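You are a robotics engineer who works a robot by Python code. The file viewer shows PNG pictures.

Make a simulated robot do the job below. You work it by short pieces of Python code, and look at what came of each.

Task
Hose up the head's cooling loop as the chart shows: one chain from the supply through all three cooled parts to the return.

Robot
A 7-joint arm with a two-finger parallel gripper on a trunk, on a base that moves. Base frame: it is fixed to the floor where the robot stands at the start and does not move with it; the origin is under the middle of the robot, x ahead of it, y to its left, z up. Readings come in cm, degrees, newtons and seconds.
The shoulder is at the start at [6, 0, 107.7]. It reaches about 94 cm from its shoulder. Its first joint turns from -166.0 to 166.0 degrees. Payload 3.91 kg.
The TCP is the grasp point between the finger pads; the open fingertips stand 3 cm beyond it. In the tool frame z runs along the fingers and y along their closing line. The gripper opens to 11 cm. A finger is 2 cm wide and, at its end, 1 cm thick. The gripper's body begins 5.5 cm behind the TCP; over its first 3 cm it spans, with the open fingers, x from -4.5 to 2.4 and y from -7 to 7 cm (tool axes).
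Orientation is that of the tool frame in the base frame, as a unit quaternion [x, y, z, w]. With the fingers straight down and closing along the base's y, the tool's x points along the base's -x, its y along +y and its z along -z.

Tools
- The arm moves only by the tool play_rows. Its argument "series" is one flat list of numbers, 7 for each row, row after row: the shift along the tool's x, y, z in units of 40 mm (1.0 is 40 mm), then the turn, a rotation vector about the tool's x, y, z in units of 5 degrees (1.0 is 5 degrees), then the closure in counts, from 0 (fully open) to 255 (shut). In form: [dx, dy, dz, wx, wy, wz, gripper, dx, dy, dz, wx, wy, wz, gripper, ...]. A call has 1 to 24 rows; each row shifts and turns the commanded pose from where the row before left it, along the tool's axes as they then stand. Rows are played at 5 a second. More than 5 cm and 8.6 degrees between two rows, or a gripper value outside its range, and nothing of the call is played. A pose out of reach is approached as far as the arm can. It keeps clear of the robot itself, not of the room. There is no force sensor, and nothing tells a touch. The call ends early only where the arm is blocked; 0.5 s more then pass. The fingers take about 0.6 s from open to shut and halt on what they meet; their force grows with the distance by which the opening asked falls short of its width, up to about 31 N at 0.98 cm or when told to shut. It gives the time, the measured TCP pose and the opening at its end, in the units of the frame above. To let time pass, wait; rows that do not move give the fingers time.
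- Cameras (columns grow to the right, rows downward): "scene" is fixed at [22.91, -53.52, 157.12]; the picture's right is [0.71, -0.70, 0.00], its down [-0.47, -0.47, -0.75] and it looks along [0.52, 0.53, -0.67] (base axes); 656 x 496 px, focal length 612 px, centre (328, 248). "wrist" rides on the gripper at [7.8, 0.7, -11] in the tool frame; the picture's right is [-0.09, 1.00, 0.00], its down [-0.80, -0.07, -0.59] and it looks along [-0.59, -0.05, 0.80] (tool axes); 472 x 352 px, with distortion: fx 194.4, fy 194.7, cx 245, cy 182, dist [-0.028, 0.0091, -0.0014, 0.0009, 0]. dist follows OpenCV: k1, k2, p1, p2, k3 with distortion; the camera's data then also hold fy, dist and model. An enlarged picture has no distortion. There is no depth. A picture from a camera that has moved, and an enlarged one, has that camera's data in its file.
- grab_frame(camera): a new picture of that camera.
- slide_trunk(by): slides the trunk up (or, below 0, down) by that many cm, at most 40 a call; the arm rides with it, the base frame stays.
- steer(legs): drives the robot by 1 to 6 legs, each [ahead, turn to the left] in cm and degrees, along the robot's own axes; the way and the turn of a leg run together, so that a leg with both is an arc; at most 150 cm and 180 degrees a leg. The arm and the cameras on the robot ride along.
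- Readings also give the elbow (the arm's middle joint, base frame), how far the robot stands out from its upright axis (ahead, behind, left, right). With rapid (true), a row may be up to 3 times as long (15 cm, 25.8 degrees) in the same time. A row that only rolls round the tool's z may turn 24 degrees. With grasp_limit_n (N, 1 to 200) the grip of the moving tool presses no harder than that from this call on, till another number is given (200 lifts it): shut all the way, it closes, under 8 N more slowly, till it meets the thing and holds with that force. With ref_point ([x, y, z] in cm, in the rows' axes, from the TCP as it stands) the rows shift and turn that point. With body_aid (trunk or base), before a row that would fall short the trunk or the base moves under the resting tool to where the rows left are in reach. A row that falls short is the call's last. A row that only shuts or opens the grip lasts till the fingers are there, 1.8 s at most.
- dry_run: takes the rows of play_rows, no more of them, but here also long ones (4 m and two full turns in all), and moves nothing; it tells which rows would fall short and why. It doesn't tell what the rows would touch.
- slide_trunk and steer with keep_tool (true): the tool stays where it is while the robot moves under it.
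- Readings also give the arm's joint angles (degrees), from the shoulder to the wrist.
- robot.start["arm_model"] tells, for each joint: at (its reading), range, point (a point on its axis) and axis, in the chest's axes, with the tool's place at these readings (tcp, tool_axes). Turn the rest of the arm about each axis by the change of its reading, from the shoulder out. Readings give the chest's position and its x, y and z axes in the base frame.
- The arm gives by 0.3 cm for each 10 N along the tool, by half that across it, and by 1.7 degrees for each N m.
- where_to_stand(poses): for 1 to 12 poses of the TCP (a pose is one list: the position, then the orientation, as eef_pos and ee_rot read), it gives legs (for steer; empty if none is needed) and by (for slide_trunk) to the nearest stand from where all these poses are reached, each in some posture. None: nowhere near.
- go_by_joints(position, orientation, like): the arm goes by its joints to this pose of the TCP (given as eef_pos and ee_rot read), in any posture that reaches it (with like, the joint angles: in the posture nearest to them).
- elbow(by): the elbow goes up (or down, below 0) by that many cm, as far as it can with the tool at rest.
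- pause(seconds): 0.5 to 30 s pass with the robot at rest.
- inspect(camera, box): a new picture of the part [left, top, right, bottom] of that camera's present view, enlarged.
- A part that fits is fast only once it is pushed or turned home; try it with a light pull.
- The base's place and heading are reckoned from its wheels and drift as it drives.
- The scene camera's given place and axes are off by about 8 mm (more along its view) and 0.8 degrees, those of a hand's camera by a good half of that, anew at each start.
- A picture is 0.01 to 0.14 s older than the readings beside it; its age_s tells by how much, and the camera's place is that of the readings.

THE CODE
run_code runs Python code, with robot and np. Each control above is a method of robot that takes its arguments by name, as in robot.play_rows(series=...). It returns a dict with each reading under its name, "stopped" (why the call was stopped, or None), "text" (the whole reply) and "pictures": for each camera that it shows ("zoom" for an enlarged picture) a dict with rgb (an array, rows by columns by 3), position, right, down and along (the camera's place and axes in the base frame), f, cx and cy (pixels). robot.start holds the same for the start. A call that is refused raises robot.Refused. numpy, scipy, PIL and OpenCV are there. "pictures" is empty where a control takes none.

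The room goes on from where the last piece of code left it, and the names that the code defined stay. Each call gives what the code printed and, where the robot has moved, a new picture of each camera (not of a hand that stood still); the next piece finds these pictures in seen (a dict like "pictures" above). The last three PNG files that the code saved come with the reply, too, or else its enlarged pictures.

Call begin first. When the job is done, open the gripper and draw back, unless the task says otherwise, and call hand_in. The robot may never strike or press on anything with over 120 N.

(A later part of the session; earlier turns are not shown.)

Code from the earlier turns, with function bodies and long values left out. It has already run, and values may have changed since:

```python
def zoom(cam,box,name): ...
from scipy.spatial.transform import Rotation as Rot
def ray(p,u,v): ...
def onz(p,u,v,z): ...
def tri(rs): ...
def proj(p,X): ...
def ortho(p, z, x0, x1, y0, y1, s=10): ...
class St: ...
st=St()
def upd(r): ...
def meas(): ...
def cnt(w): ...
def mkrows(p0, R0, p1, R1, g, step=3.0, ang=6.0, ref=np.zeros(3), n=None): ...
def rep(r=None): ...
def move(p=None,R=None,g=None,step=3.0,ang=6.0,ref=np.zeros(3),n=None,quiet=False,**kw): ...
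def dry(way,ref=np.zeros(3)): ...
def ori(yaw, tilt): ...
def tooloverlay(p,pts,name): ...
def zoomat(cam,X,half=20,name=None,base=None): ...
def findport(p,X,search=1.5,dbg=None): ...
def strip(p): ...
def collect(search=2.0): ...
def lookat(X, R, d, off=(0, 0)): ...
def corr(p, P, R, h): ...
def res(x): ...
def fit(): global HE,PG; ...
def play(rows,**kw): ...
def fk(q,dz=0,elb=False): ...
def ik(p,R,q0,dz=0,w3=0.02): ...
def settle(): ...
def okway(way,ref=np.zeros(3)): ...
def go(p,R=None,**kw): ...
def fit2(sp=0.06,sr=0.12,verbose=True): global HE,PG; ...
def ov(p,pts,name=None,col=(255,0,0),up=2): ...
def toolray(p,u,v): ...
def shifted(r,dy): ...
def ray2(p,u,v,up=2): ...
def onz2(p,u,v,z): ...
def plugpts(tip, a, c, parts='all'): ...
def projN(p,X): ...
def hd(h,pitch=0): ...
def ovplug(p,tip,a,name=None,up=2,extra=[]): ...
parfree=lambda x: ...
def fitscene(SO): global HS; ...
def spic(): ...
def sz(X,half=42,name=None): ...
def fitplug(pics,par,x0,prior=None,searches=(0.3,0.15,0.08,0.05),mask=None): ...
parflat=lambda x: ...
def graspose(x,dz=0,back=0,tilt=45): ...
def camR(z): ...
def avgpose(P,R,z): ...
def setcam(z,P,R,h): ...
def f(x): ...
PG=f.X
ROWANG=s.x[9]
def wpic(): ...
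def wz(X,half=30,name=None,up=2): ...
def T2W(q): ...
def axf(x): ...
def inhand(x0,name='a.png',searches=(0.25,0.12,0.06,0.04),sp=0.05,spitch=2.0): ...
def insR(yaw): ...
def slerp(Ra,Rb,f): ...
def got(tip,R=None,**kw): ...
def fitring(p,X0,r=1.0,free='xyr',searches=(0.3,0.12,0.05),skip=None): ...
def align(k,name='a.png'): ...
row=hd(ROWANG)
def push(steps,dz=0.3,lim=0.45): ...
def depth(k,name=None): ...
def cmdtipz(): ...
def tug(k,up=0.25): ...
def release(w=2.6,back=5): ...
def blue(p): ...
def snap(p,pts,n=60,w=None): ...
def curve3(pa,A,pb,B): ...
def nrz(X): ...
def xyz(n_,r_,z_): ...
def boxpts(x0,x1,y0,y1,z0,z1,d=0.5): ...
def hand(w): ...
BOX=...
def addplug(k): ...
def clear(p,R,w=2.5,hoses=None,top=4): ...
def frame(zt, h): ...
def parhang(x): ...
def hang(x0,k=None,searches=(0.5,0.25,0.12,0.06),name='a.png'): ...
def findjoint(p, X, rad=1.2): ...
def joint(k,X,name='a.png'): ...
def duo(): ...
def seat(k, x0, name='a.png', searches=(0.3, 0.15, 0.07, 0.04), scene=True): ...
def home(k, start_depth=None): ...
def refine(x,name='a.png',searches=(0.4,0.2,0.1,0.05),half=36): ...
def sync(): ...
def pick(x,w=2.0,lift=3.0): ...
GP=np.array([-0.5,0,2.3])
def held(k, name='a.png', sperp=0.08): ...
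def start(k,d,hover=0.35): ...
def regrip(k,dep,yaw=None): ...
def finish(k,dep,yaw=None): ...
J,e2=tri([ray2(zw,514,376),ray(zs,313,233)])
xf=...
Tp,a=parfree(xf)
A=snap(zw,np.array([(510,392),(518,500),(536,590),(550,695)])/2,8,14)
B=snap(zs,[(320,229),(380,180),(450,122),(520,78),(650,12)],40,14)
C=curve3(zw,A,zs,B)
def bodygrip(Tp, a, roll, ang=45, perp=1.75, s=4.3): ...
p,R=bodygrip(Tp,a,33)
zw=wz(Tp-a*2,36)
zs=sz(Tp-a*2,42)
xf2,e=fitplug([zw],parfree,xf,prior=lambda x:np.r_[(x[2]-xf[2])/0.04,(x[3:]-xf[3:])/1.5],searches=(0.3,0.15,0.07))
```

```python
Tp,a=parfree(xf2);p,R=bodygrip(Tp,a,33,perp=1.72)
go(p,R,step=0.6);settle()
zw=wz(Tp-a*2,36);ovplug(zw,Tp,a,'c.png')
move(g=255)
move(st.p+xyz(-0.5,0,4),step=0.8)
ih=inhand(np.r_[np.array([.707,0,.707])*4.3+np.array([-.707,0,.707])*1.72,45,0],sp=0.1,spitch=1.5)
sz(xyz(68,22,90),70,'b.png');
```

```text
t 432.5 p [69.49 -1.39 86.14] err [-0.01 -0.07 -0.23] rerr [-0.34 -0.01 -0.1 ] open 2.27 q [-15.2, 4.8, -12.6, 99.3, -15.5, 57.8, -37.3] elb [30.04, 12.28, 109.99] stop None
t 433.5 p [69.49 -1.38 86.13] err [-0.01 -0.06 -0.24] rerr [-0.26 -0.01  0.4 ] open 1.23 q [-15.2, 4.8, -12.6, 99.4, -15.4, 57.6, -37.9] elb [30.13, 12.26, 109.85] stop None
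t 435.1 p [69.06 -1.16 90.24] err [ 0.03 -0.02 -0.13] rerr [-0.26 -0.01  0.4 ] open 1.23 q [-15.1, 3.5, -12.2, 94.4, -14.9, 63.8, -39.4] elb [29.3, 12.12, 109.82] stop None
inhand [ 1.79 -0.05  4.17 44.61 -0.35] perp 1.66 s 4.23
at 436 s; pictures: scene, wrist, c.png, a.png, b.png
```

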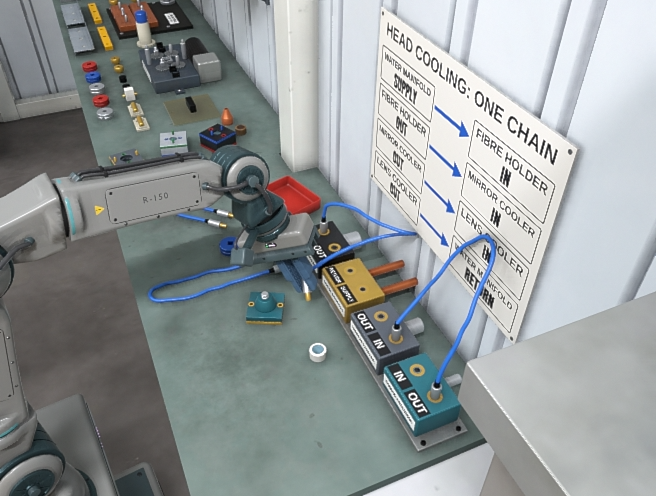

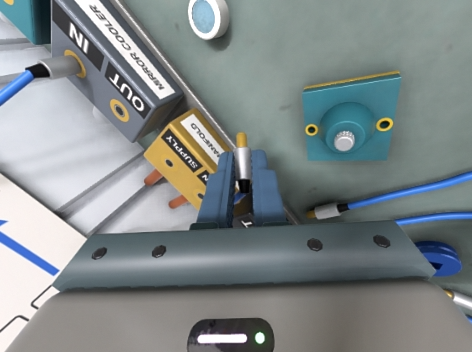

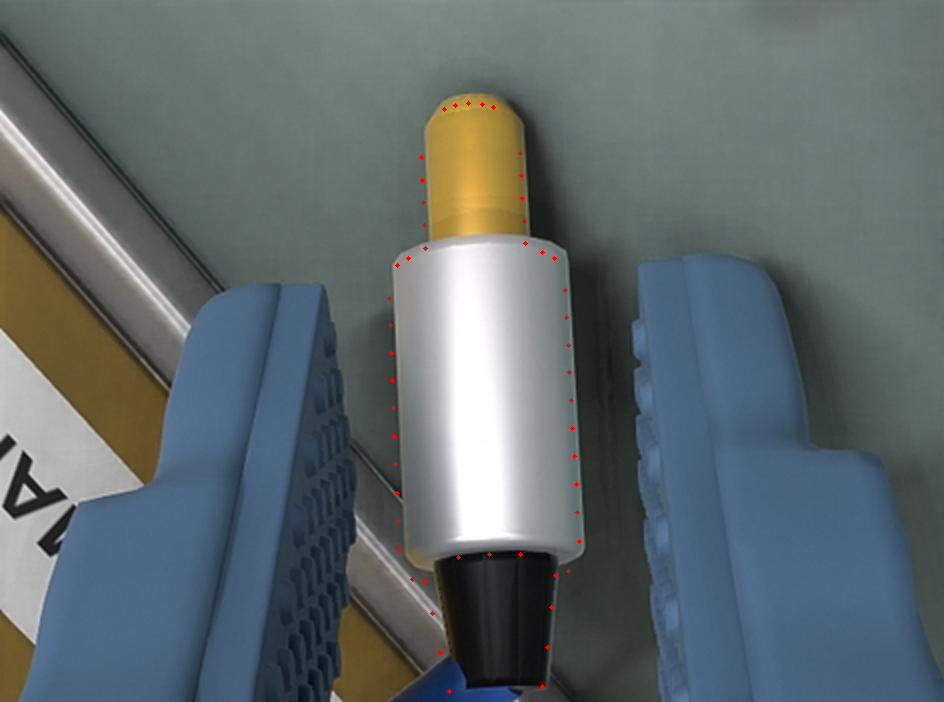

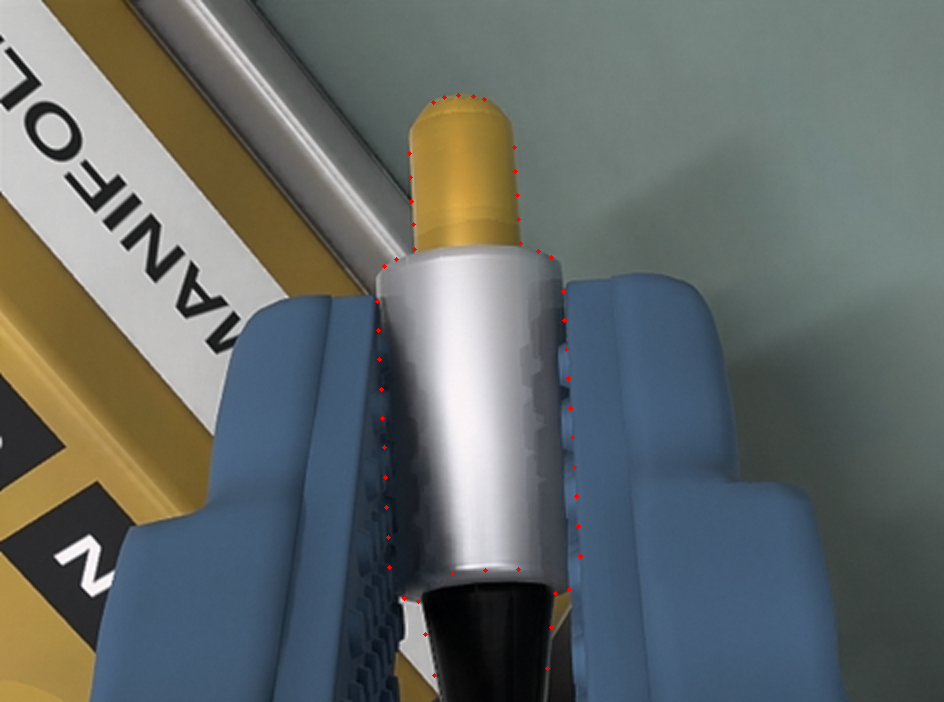

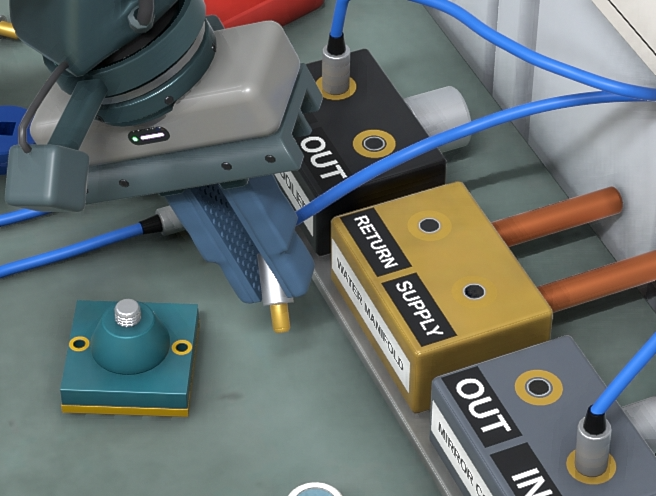

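```python
sync()
got(xyz(65,19,91),slerp(st.R,insR(ROWANG-90),0.5),step=1.2,ang=3)
got(xyz(66,13.5,91),insR(ROWANG-90),step=1.2,ang=3);settle()
sz(xyz(74,22,96),100,'c.png')
got(PG['MO']+[0,0,1.3],step=0.8);sync()
sz(xyz(74,22,96),100,'b.png')
d,a=held('MO')
```

```text
t 438.8 p [67.12 -4.25 95.36] err [0.03 0.06 0.02] rerr [ 0.04  0.34 -0.32] open 1.23 q [-11.2, -3.7, -15.6, 95.8, -5.3, 56.6, -23.6] elb [24.22, 11.67, 110.35] stop None
t 441.3 p [ 64.84 -10.36  95.35] err [-0.07  0.11  0.12] rerr [ 0.05  0.05 -0.25] open 1.23 q [-6.1, -8.6, -21.0, 104.9, 5.7, 39.2, -12.0] elb [20.87, 11.68, 110.48] stop None
t 444.4 p [ 72.19 -13.69  92.65] err [-0.11  0.04  0.04] rerr [-0.03  0.11 -0.02] open 1.22 q [-5.1, 4.5, -23.1, 96.1, 15.8, 36.7, -19.4] elb [29.36, 10.19, 109.96] stop None
inhand [ 1.74 -0.05  4.34 45.81 -0.79] perp 1.88 tip-port [0.06 0.02 1.28] lean [-1.34 -0.51] ring off [ 0.01 -0.05 -0.  ]
at 445 s; pictures: scene, wrist, c.png, b.png, a.png
```

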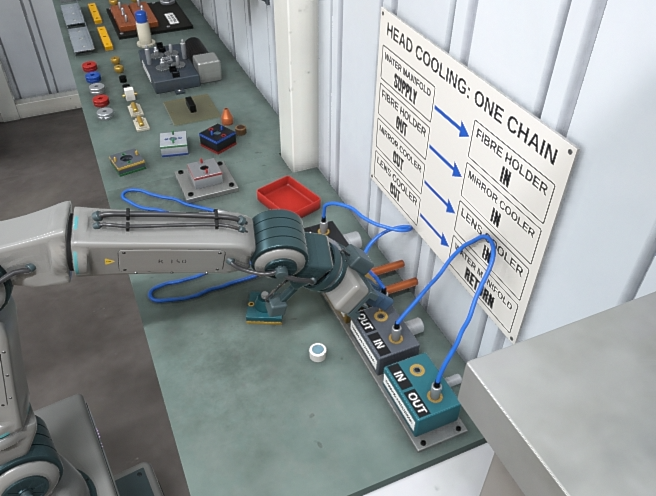

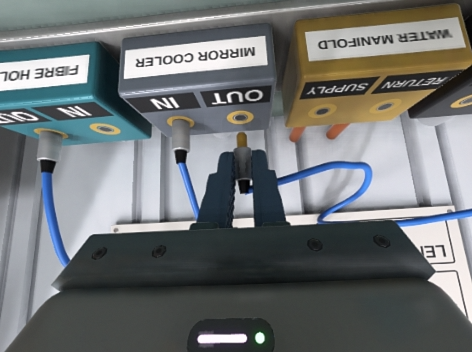

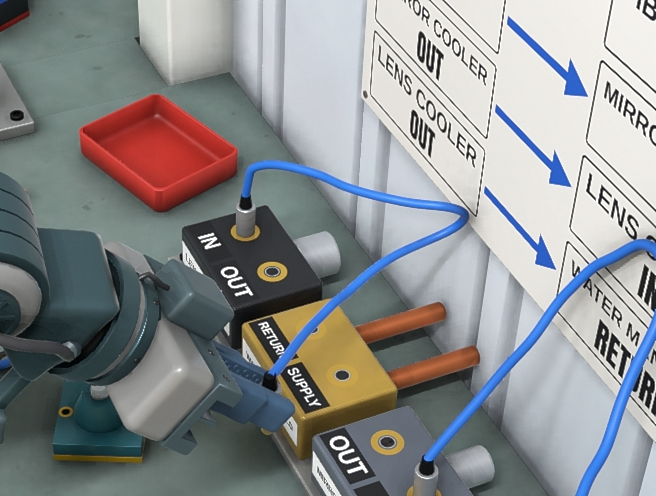

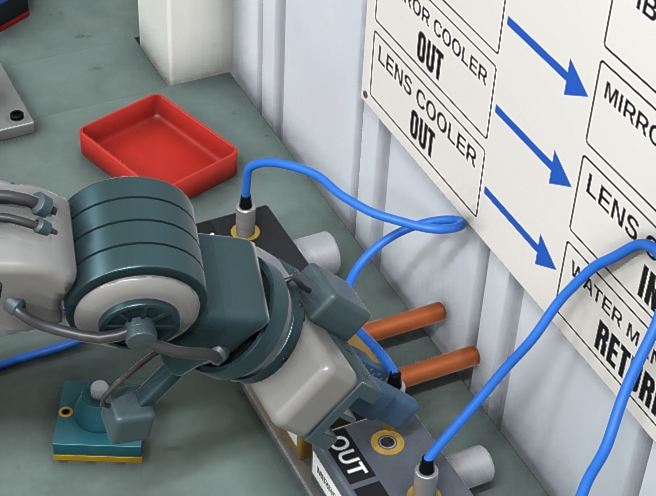

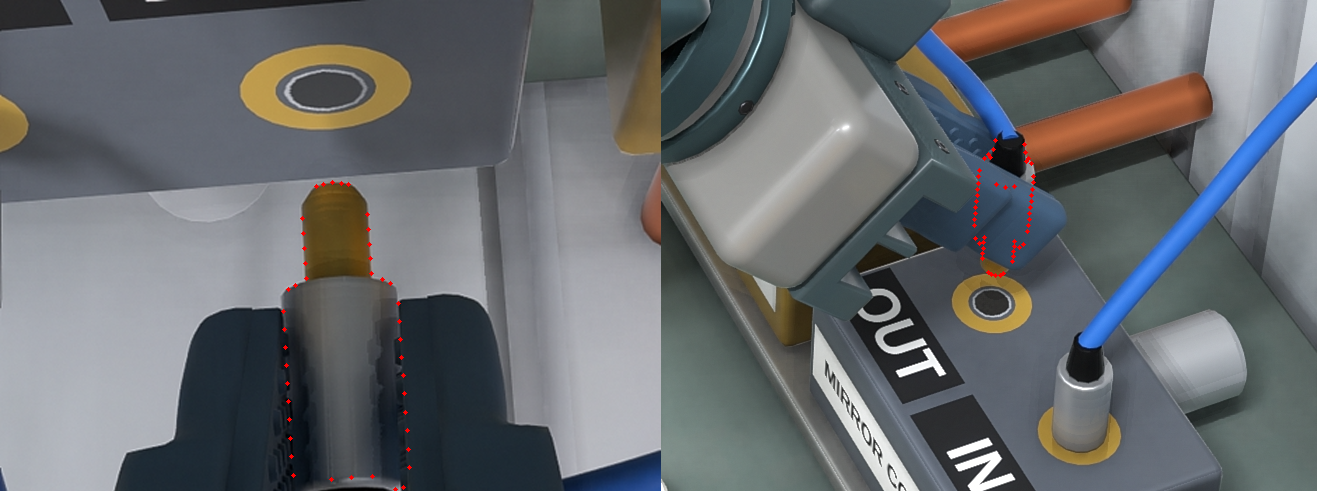

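```python
got(xyz(64,13,93),step=1.2)
got(xyz(61,13,104),step=1.2);settle()
sz(xyz(74,22,102),120,'a.png')
got(xyz(68,13,103),step=1.0);settle()
sz(xyz(74,22,102),120,'b.png')
got(xyz(72,13,95),step=1.0);settle()
sz(xyz(74,22,102),120,'c.png');
```

```text
t 447.9 p [ 62.55 -10.19  97.32] err [-0.18 -0.03  0.01] rerr [-0.03 -0.06  0.09] open 1.18 q [-8.5, -12.2, -22.9, 104.7, 2.8, 42.6, -10.3] elb [18.05, 11.68, 110.19] stop None
t 450.4 p [ 59.97  -9.02 108.29] err [ 0.04  0.06 -0.02] rerr [-0.03 -0.06  0.09] open 1.18 q [-7.6, -13.0, -21.1, 86.9, 1.4, 61.1, -8.2] elb [17.68, 12.08, 110.16] stop None
t 452.8 p [ 66.51 -11.62 107.22] err [ 0.04 -0.03 -0.09] rerr [-0.03 -0.06  0.09] open 1.18 q [-7.3, -2.2, -24.5, 79.0, 8.0, 59.3, -12.0] elb [24.8, 10.66, 110.29] stop None
t 455.6 p [ 70.18 -13.21  99.14] err [-0.02 -0.18 -0.17] rerr [ 0.08 -0.08  0.13] open 1.18 q [-6.7, 1.2, -24.6, 89.1, 11.7, 46.4, -15.6] elb [27.11, 10.86, 110.07] stop None
at 456 s; pictures: scene, wrist, a.png, b.png, c.png
```

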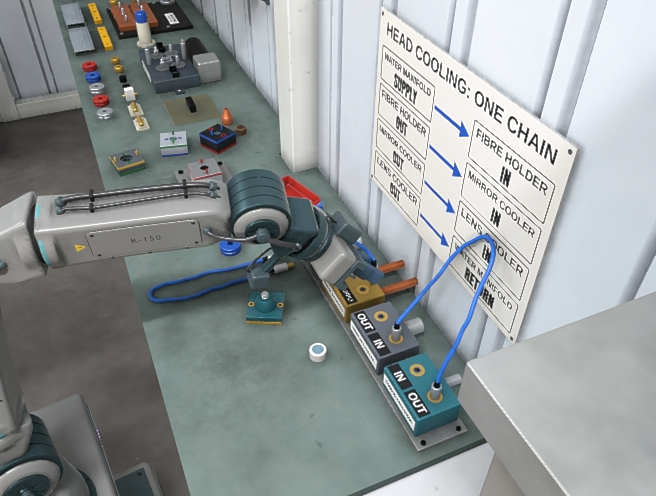

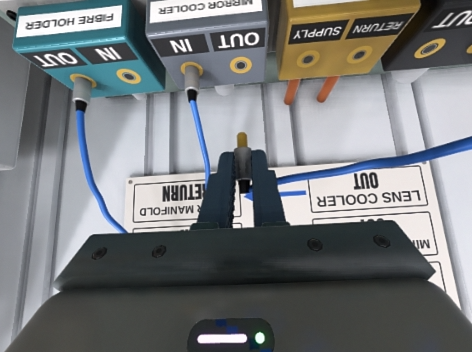

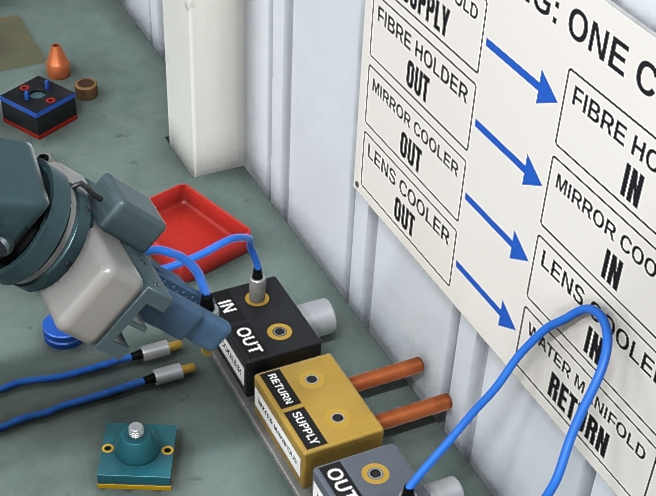

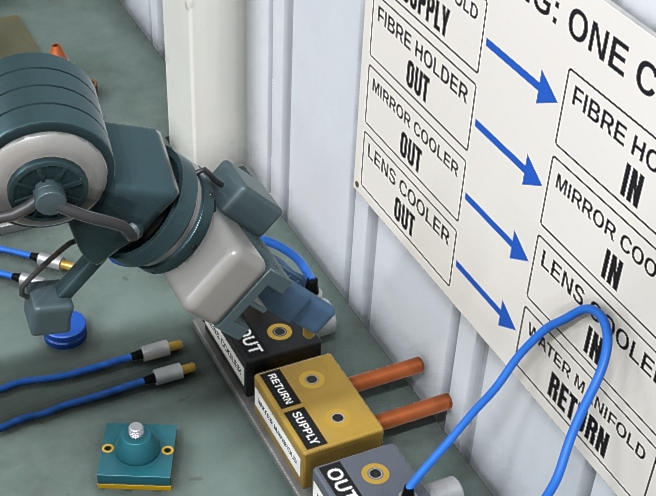

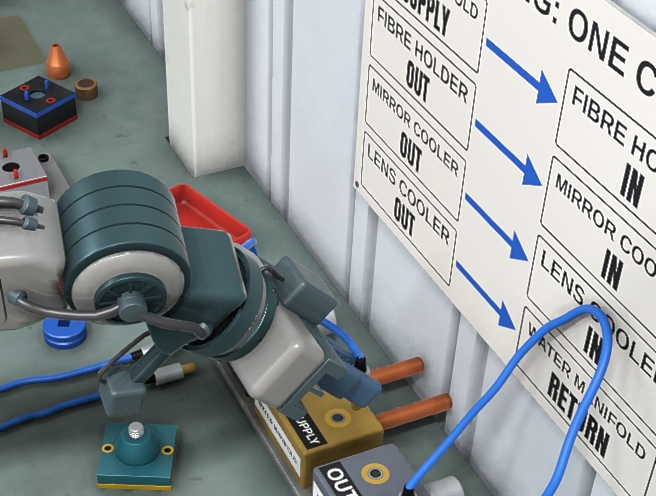

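```python
got(PG['MO']+[0,0,1.3],step=0.8);sync()
d,a=held('MO','c.png')
dep=start('MO',d)
```

```text
t 458.3 p [ 72.11 -13.62  92.57] err [-0.06  0.05 -0.12] rerr [-0.03 -0.06  0.09] open 1.18 q [-5.9, 4.3, -23.9, 96.6, 15.9, 36.4, -19.5] elb [29.06, 10.36, 110.04] stop None
inhand [ 1.74 -0.03  4.34 46.03 -0.95] perp 1.89 tip-port [-0.09  0.03  1.24] lean [-1.49 -0.6 ] ring off [ 0.02 -0.02 -0.06]
inhand [ 1.78 -0.03  4.31 46.65 -0.95] perp 1.87 tip-port [ 0.01 -0.    0.35] lean [-2.12 -0.67] ring off [ 0.15 -0.04  0.05]
depth 0.17 err [ 0.15 -0.02  0.2 ] 1.18
depth 0.36 err [ 0.16 -0.06  0.2 ] 1.18
depth 0.46 err [0.2  0.05 0.3 ] 1.18
depth 0.68 err [ 0.11 -0.04  0.32] 1.18
depth 0.77 err [0.1  0.05 0.37] 1.18
at 467 s; pictures: scene, wrist, c.png, a.png, b.png
```

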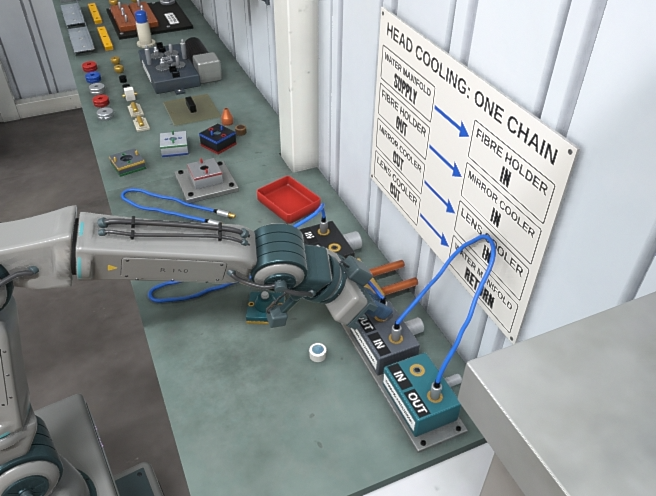

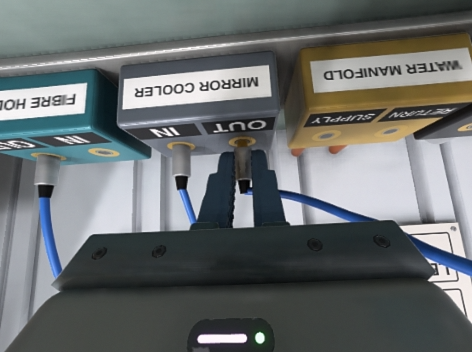

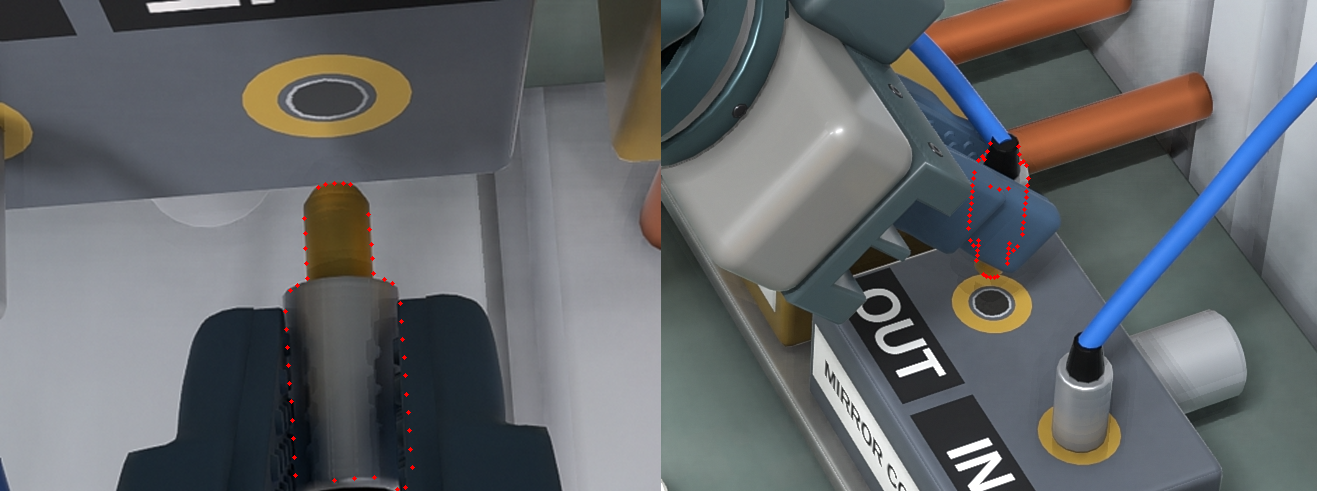

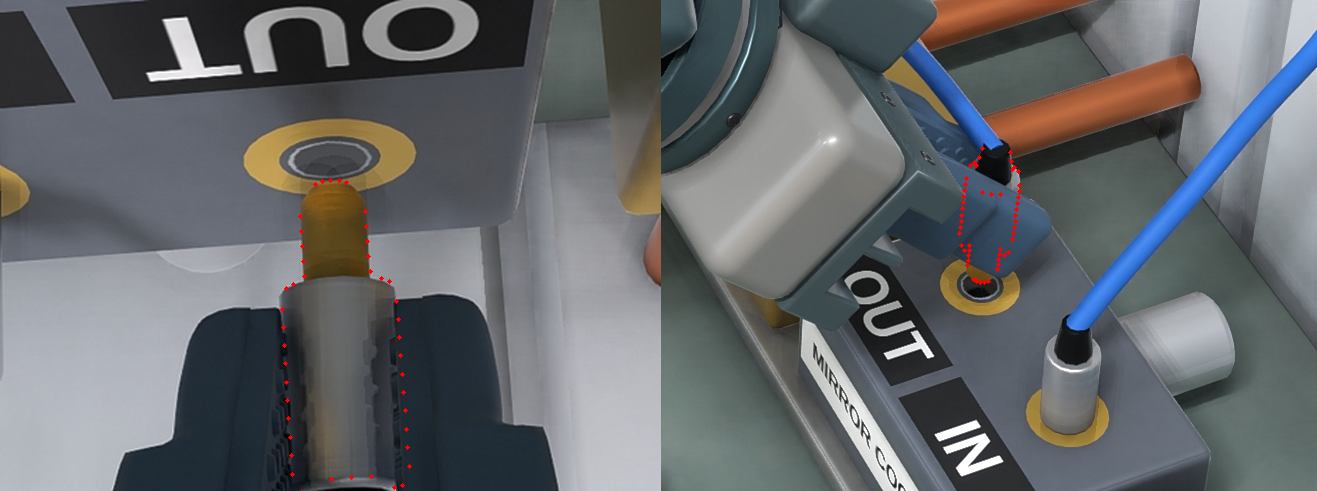

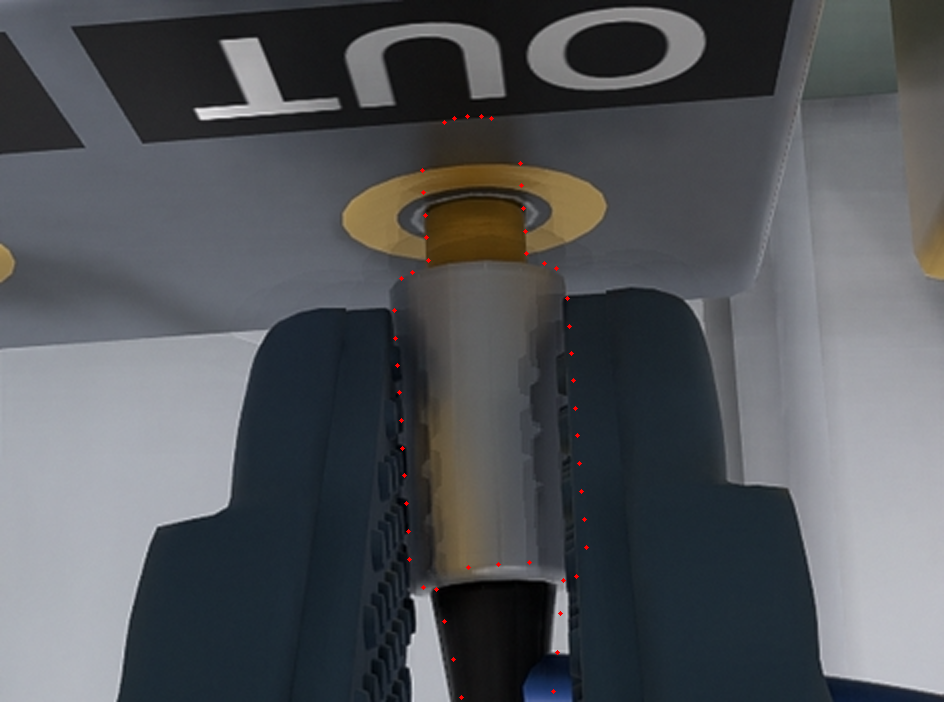

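```python
d=home('MO')
if d>1.2:
    d=tug('MO');release();addplug('MO');seat('MO',[1.3,0,0],'b.png')
    go(xyz(60,6,98),ref=GP);go(xyz(50,10,104),ori(-5,25),ref=GP,g=0);settle()
    sz(xyz(66,26,92),100,'c.png')
```

```text
cmd -1.48 depth 0.84 err [ 0.13 -0.03  0.6 ]
cmd -1.62 depth 0.91 err [ 0.13 -0.06  0.66]
cmd -1.76 depth 0.96 err [ 0.07 -0.05  0.79]
cmd -1.90 depth 1.27 err [0.08 0.03 0.54]
final depth 1.27 [0.07 0.04 0.63]
cmd tip z -1.13 tip z -1.26 err n,row,z [ 0.19 -0.06 -0.11] rerr [ 0.21  0.57 -0.09] 1.19
depth under pull 1.28
t 474.9 p [ 69.01 -12.68  94.19] err [ 0.13 -0.21  0.16] rerr [-0.15 -0.1  -0.12] open 2.57 q [-6.1, -1.1, -23.2, 99.8, 11.8, 37.6, -17.1] elb [25.74, 10.91, 110.25] stop None
MO depth 1.25 lean [-2.87  0.3 ] off [-0.   -0.01] e 0.003 err [ 0.22 -0.11  0.14]
t 476.9 p [ 56.27 -15.25  99.15] err [-0.05 -0.02 -0.14] rerr [-0.31 -0.18 -0.05] open 2.57 q [-2.2, -15.1, -28.0, 103.0, 10.4, 48.4, -24.9] elb [15.97, 12.08, 109.85] stop None
t 478.5 p [ 48.81  -8.58 105.78] err [-0.03 -0.1  -0.09] rerr [-0.21  0.03  0.14] open 10.98 q [-7.0, -16.8, -28.3, 85.8, 4.7, 87.4, -30.7] elb [15.28, 12.17, 109.91] stop None
at 479 s; pictures: scene, wrist, a.png, b.png, c.png
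```

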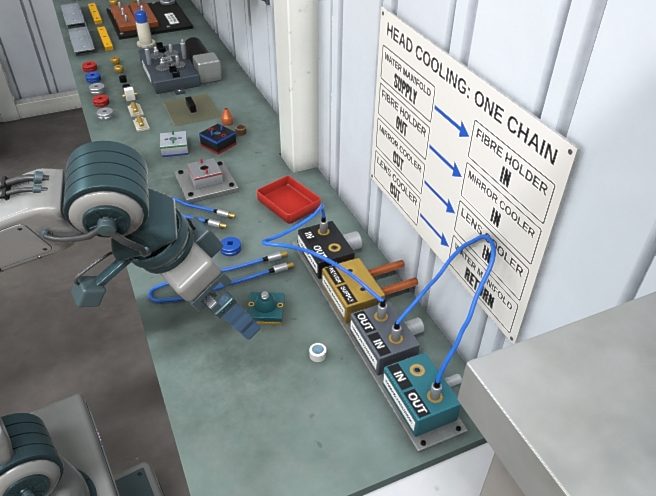

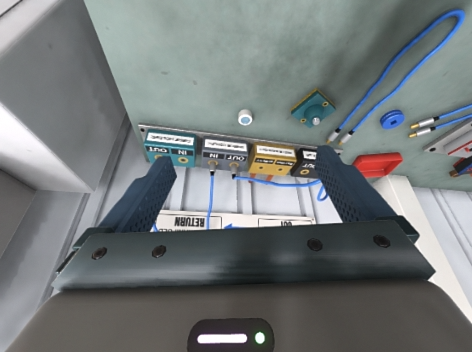

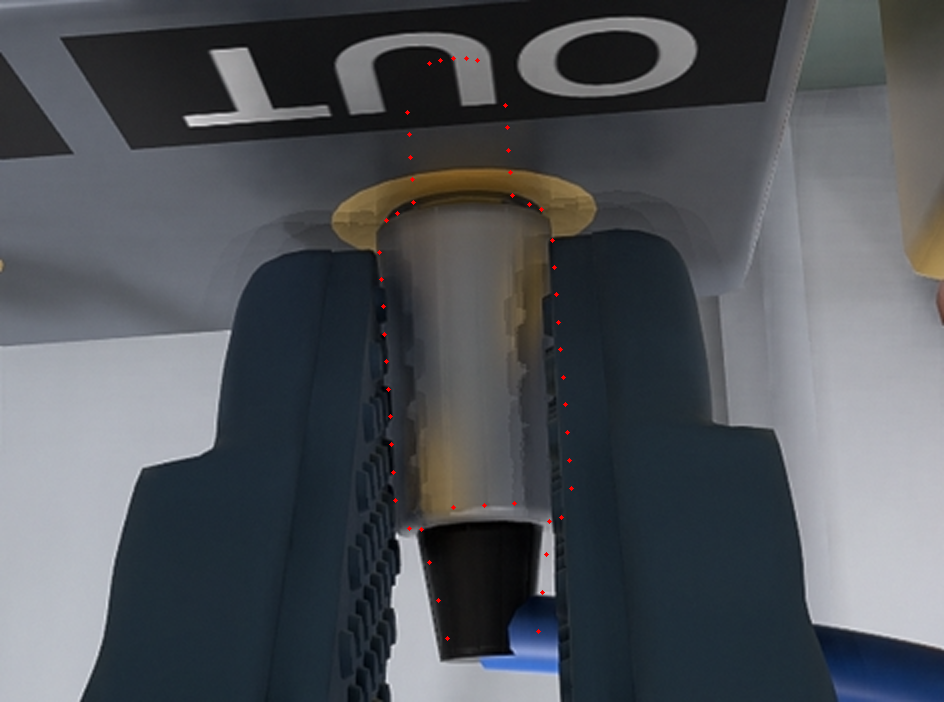

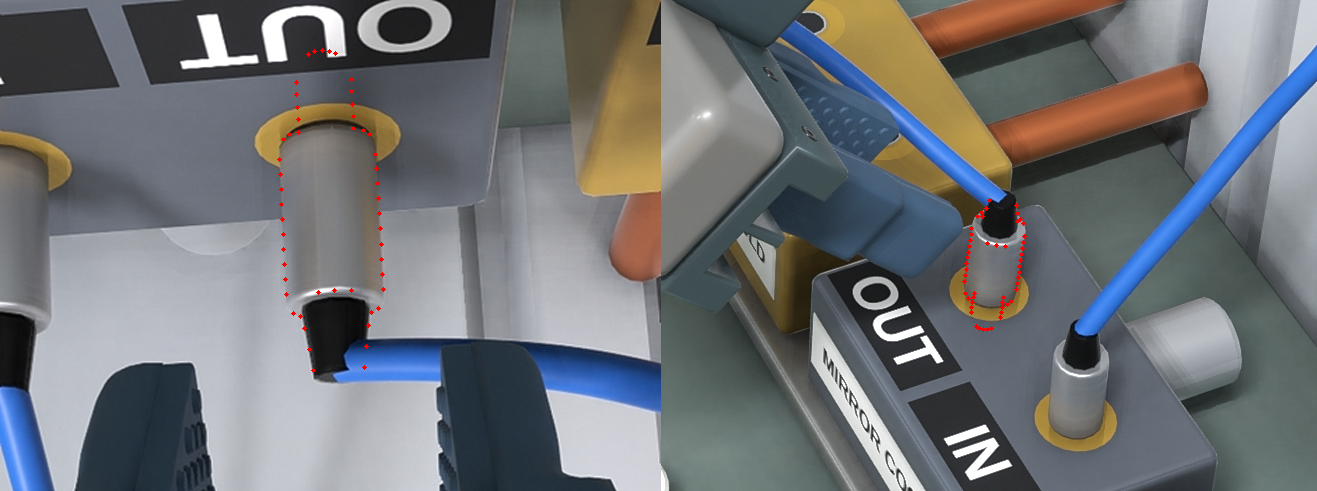

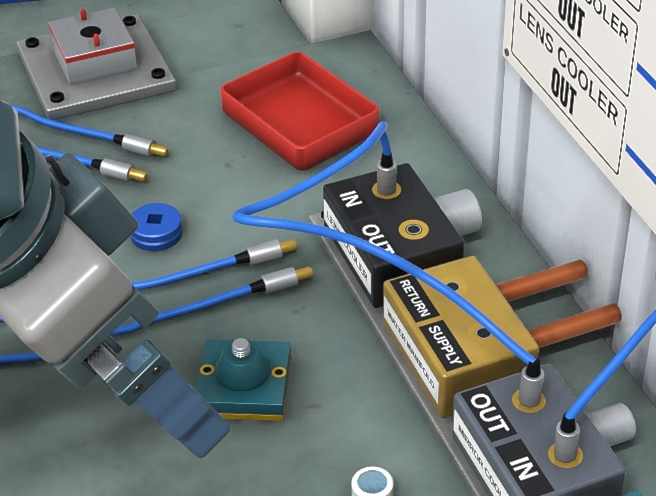

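```python
go(xyz(50,27,106),ori(ROWANG-90,10),ref=GP);sync()
sc=sz(xyz(66,26,92),100,'a.png');zw=wz(xyz(65,26,92),95,'b.png')
```

```text
t 480.6 p [ 55.69   7.51 108.09] err [ 0.16 -0.07 -0.09] rerr [-0.36 -0.09 -0.17] open 10.98 q [-9.7, -7.1, -2.2, 72.7, -3.1, 104.5, 13.1] elb [22.19, 12.88, 110.33] stop None
at 481 s; pictures: scene, wrist, a.png, b.png
```

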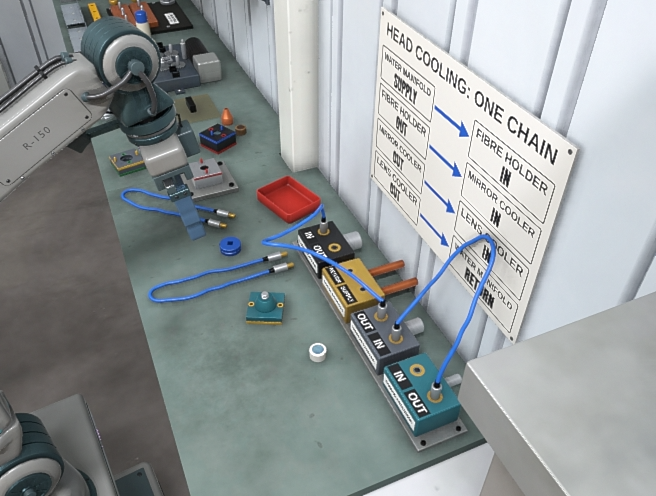

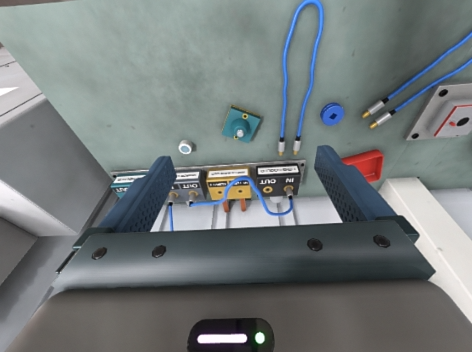

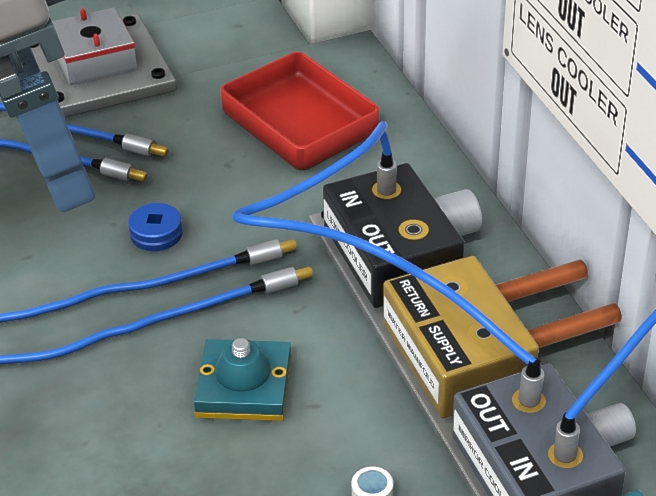

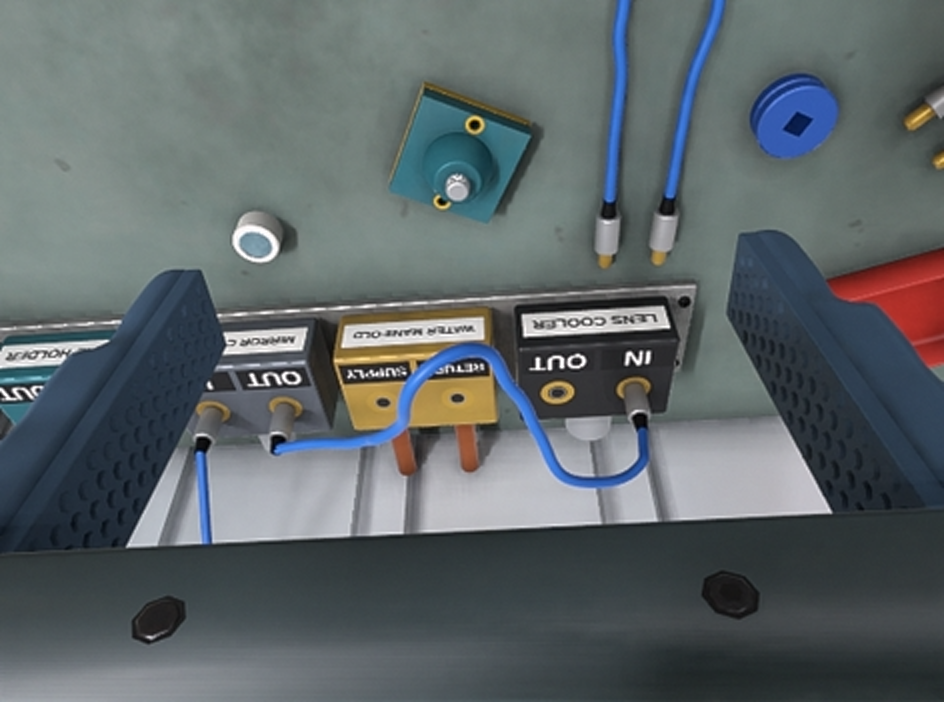

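```python
Ap,e=tri([ray2(zw,468,352),ray(sc,239,215)]);print(nrz(Ap),e)
for a_,b_ in [((410,395),(300,226)),((520,400),(285,195))]:
    print([ (nrz(X),e) for X,e in [tri([ray2(zw,*a_),ray(sc,*b_)])]])
an=nrz(Ap);rad=np.hypot(an[0]-74.07,an[2]-90.5);th0=np.degrees(np.arctan2(an[2]-90.5,74.07-an[0]));print(rad,th0)
def Rside(pitch,sg): return frame(xyz(np.cos(np.radians(pitch)),0,-np.sin(np.radians(pitch))),row*sg)
CG=np.array([0,0,0.8])
def arc(th,r=rad): return xyz(74.07-r*np.cos(np.radians(th)),an[1],90.5+r*np.sin(np.radians(th)))
for sg in (1,-1):
    R=Rside(28,sg)
    way=[(Ap-R.apply([0,0,7]),R),(Ap,R)]+[(arc(t,rad+0.3),Rside(28,sg)) for t in (35,60,85,105)]
    print(sg,okway(way,CG),[clear(p-R.apply(CG),R,1.2,top=1) for p,R in way])
```

```text
[60.17 26.08 96.87] [0.07, 0.07]
[(array([63.03, 23.43, 96.78]), [0.33, 0.33])]
[(array([63.95, 27.99, 96.01]), [0.18, 0.18])]
15.286791344928472 24.606127446932234
1 True [[('fing-tealtop', 11.51)], [('fing-tealtop', 7.96)], [('fing-tealtop', 10.58)], [('fing-wall', 14.23)], [('fing-wall', 7.79)], [('fing-wall', 2.4)]]
-1 True [[('fing-tealtop', 11.51)], [('fing-tealtop', 7.96)], [('fing-tealtop', 10.58)], [('fing-wall', 14.23)], [('fing-wall', 7.79)], [('fing-wall', 2.4)]]
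at 481 s; pictures: scene, wrist
```

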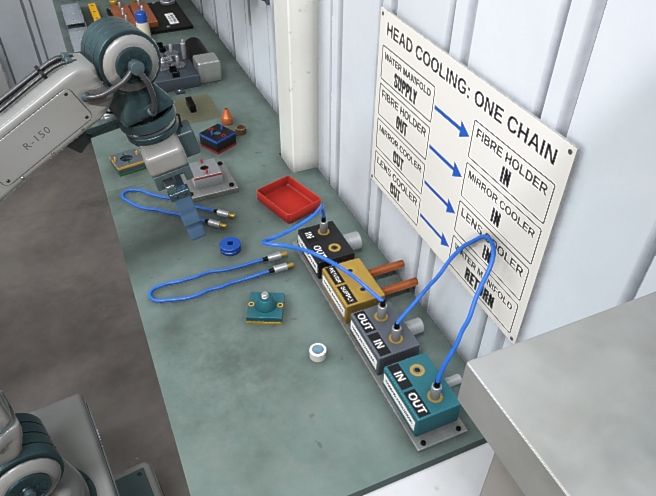

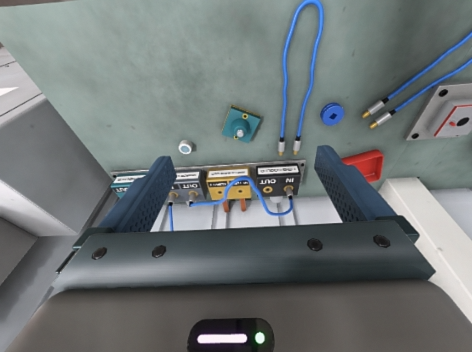

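```python
R=Rside(25,1)
go(xyz(50,27,103),slerp(st.R,R,0.5),ref=CG,g=cnt(2.6))
go(Ap-R.apply([0,0,6]),R,ref=CG)
go(Ap,R,ref=CG,step=1.0);settle()
wz(Ap,45,'a.png')
move(g=cnt(1.1),quiet=True)
for t,r_ in [(42,16.3),(60,17.3),(78,18.2)]: go(arc(t,r_),R,ref=CG,step=1.0,quiet=True)
settle();sz(xyz(72,26,100),100,'b.png');
go(arc(95,18.6),R,ref=CG,step=1.0,quiet=True);go(arc(103,18.4),R,ref=CG,step=1.0)
settle();sz(xyz(72,26,100),100,'c.png');
```

```text
t 484.6 p [ 55.94   7.58 103.87] err [0.08 0.3  0.25] rerr [ 0.27  0.31 -0.18] open 2.57 q [-39.3, -28.1, -19.1, 102.0, -14.7, 66.3, 68.4] elb [10.15, 5.87, 107.43] stop None
t 487.8 p [59.65  5.05 99.81] err [-0.12  0.09  0.07] rerr [ 0.21  0.21 -0.01] open 2.57 q [-40.6, -32.4, -15.8, 123.7, -60.4, 40.0, 150.7] elb [8.0, 4.32, 106.4] stop None
t 489.5 p [64.74  3.15 97.21] err [-0.11  0.14  0.01] rerr [ 0.16  0.29 -0.06] open 2.57 q [-40.2, -24.1, -22.2, 122.4, -65.1, 30.5, 154.7] elb [12.37, 6.01, 108.37] stop None
t 498.3 p [ 81.8   -3.22 108.68] err [ 0.12  0.24 -0.09] rerr [0.19 0.58 0.12] open 1.18 q [-46.6, 10.3, -54.5, 76.4, 8.4, 33.0, 90.0] elb [32.25, 14.93, 109.24] stop None
at 499 s; pictures: scene, wrist, a.png, b.png, c.png
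```

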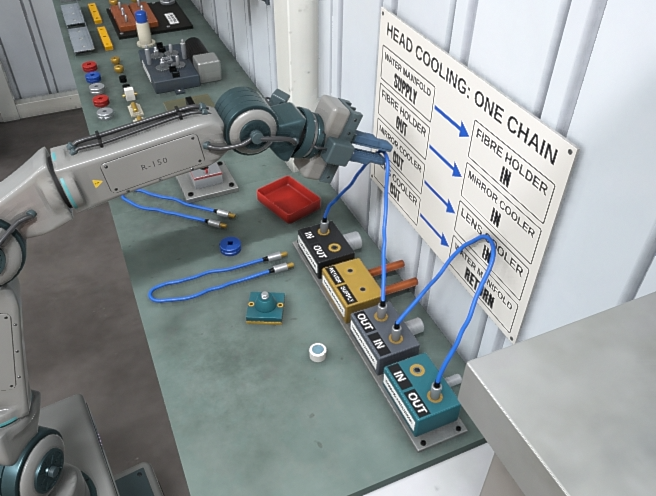

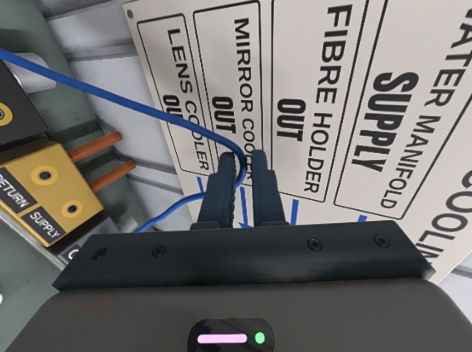

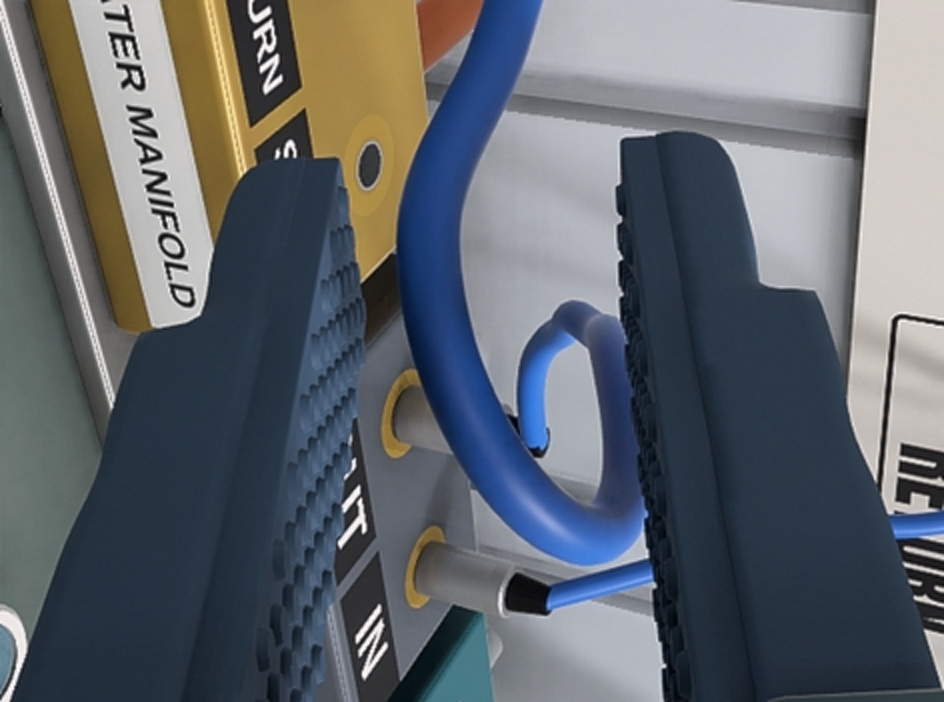

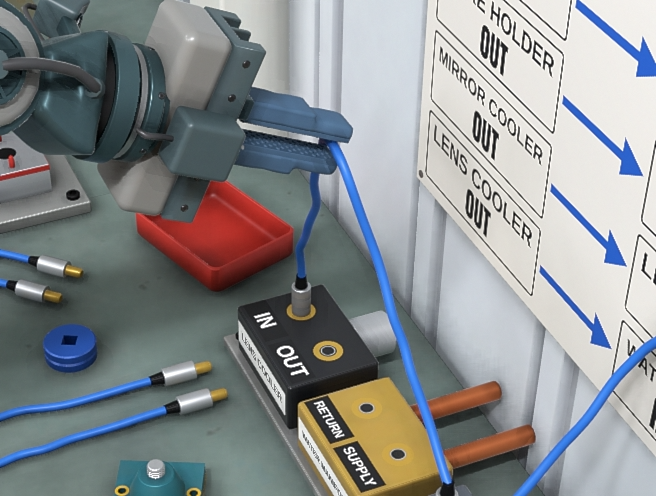

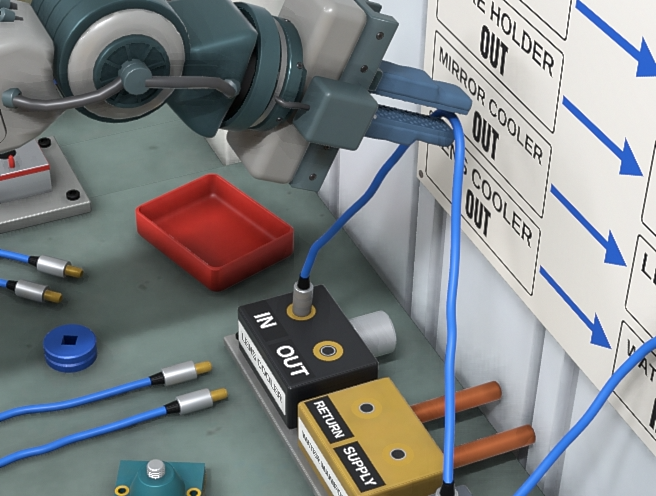

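```python
move(g=cnt(3.5),quiet=True);robot.pause(seconds=0.8)
go(st.p+xyz(-8,0,0.5),step=1.2);robot.pause(seconds=1.0);settle()
sz(xyz(72,22,100),100,'c.png')
```

```text
t 502.1 p [ 74.27  -0.7  109.28] err [ 0.05 -0.11  0.01] rerr [0.07 0.3  0.08] open 3.46 q [-64.1, -9.6, -51.5, 88.9, -36.0, 37.0, 121.6] elb [22.94, 7.73, 110.12] stop None
at 504 s; pictures: scene, wrist, c.png
```

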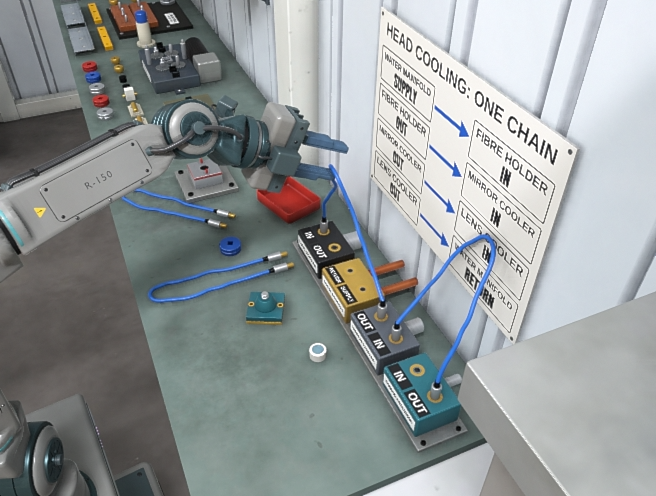

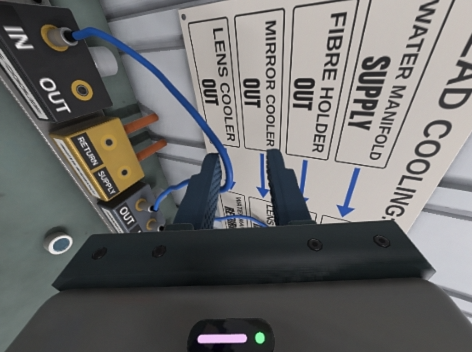

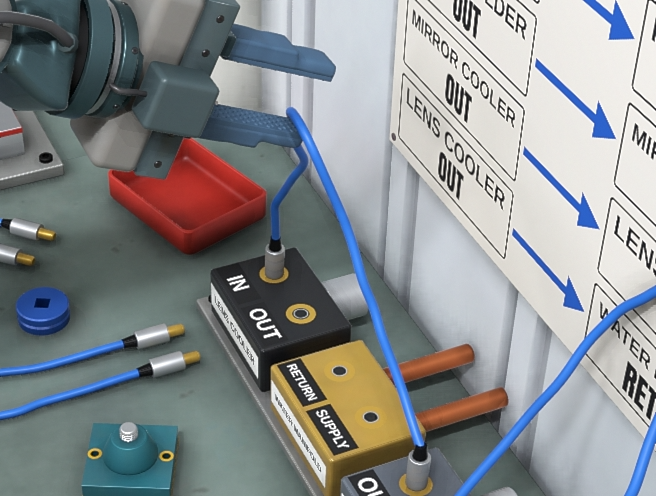

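```python
print('chart',[ (nrz(X),e) for X,e in [tri([ray(wpic(),178,6),ray(spic(),371,177)])]])
p1=st.p+xyz(8.8,0,-1.5);print(clear(p1,st.R,2.4,top=2))
go(p1,g=cnt(2.4),step=1.2);settle()
sz(xyz(76,24,100),90,'a.png')
go(st.p+xyz(-0.3,0,-3.5),Rside(40,1),step=0.6,ang=2.5);robot.pause(seconds=0.8);settle()
sz(xyz(76,24,100),90,'b.png')
go(st.p+xyz(-5,0,0.5),step=0.8);robot.pause(seconds=1.0);settle()
sz(xyz(76,24,100),90,'c.png');
```

```text
chart [(array([84.3 , 37.59, 94.74]), [0.04, 0.04])]
[('fing-wall', 1.27), ('body-wall', 7.16)]
t 505.7 p [ 82.52  -3.48 107.77] err [0.09 0.27 0.  ] rerr [0.04 0.24 0.26] open 2.37 q [-50.2, 13.0, -61.3, 77.0, 16.3, 32.0, 84.7] elb [33.64, 16.35, 108.68] stop None
t 507.8 p [ 82.28  -3.57 104.27] err [0.13 0.07 0.  ] rerr [0.07 0.14 0.1 ] open 2.37 q [-41.4, 18.2, -57.6, 69.5, 21.2, 50.6, 82.8] elb [36.92, 16.17, 107.58] stop None
t 511.0 p [ 77.61  -1.68 104.67] err [ 0.13  0.16 -0.1 ] rerr [0.07 0.14 0.1 ] open 2.39 q [-56.3, 8.2, -62.9, 78.8, 6.4, 47.5, 91.2] elb [30.54, 15.06, 109.82] stop None
at 513 s; pictures: scene, wrist, a.png, b.png, c.png
```

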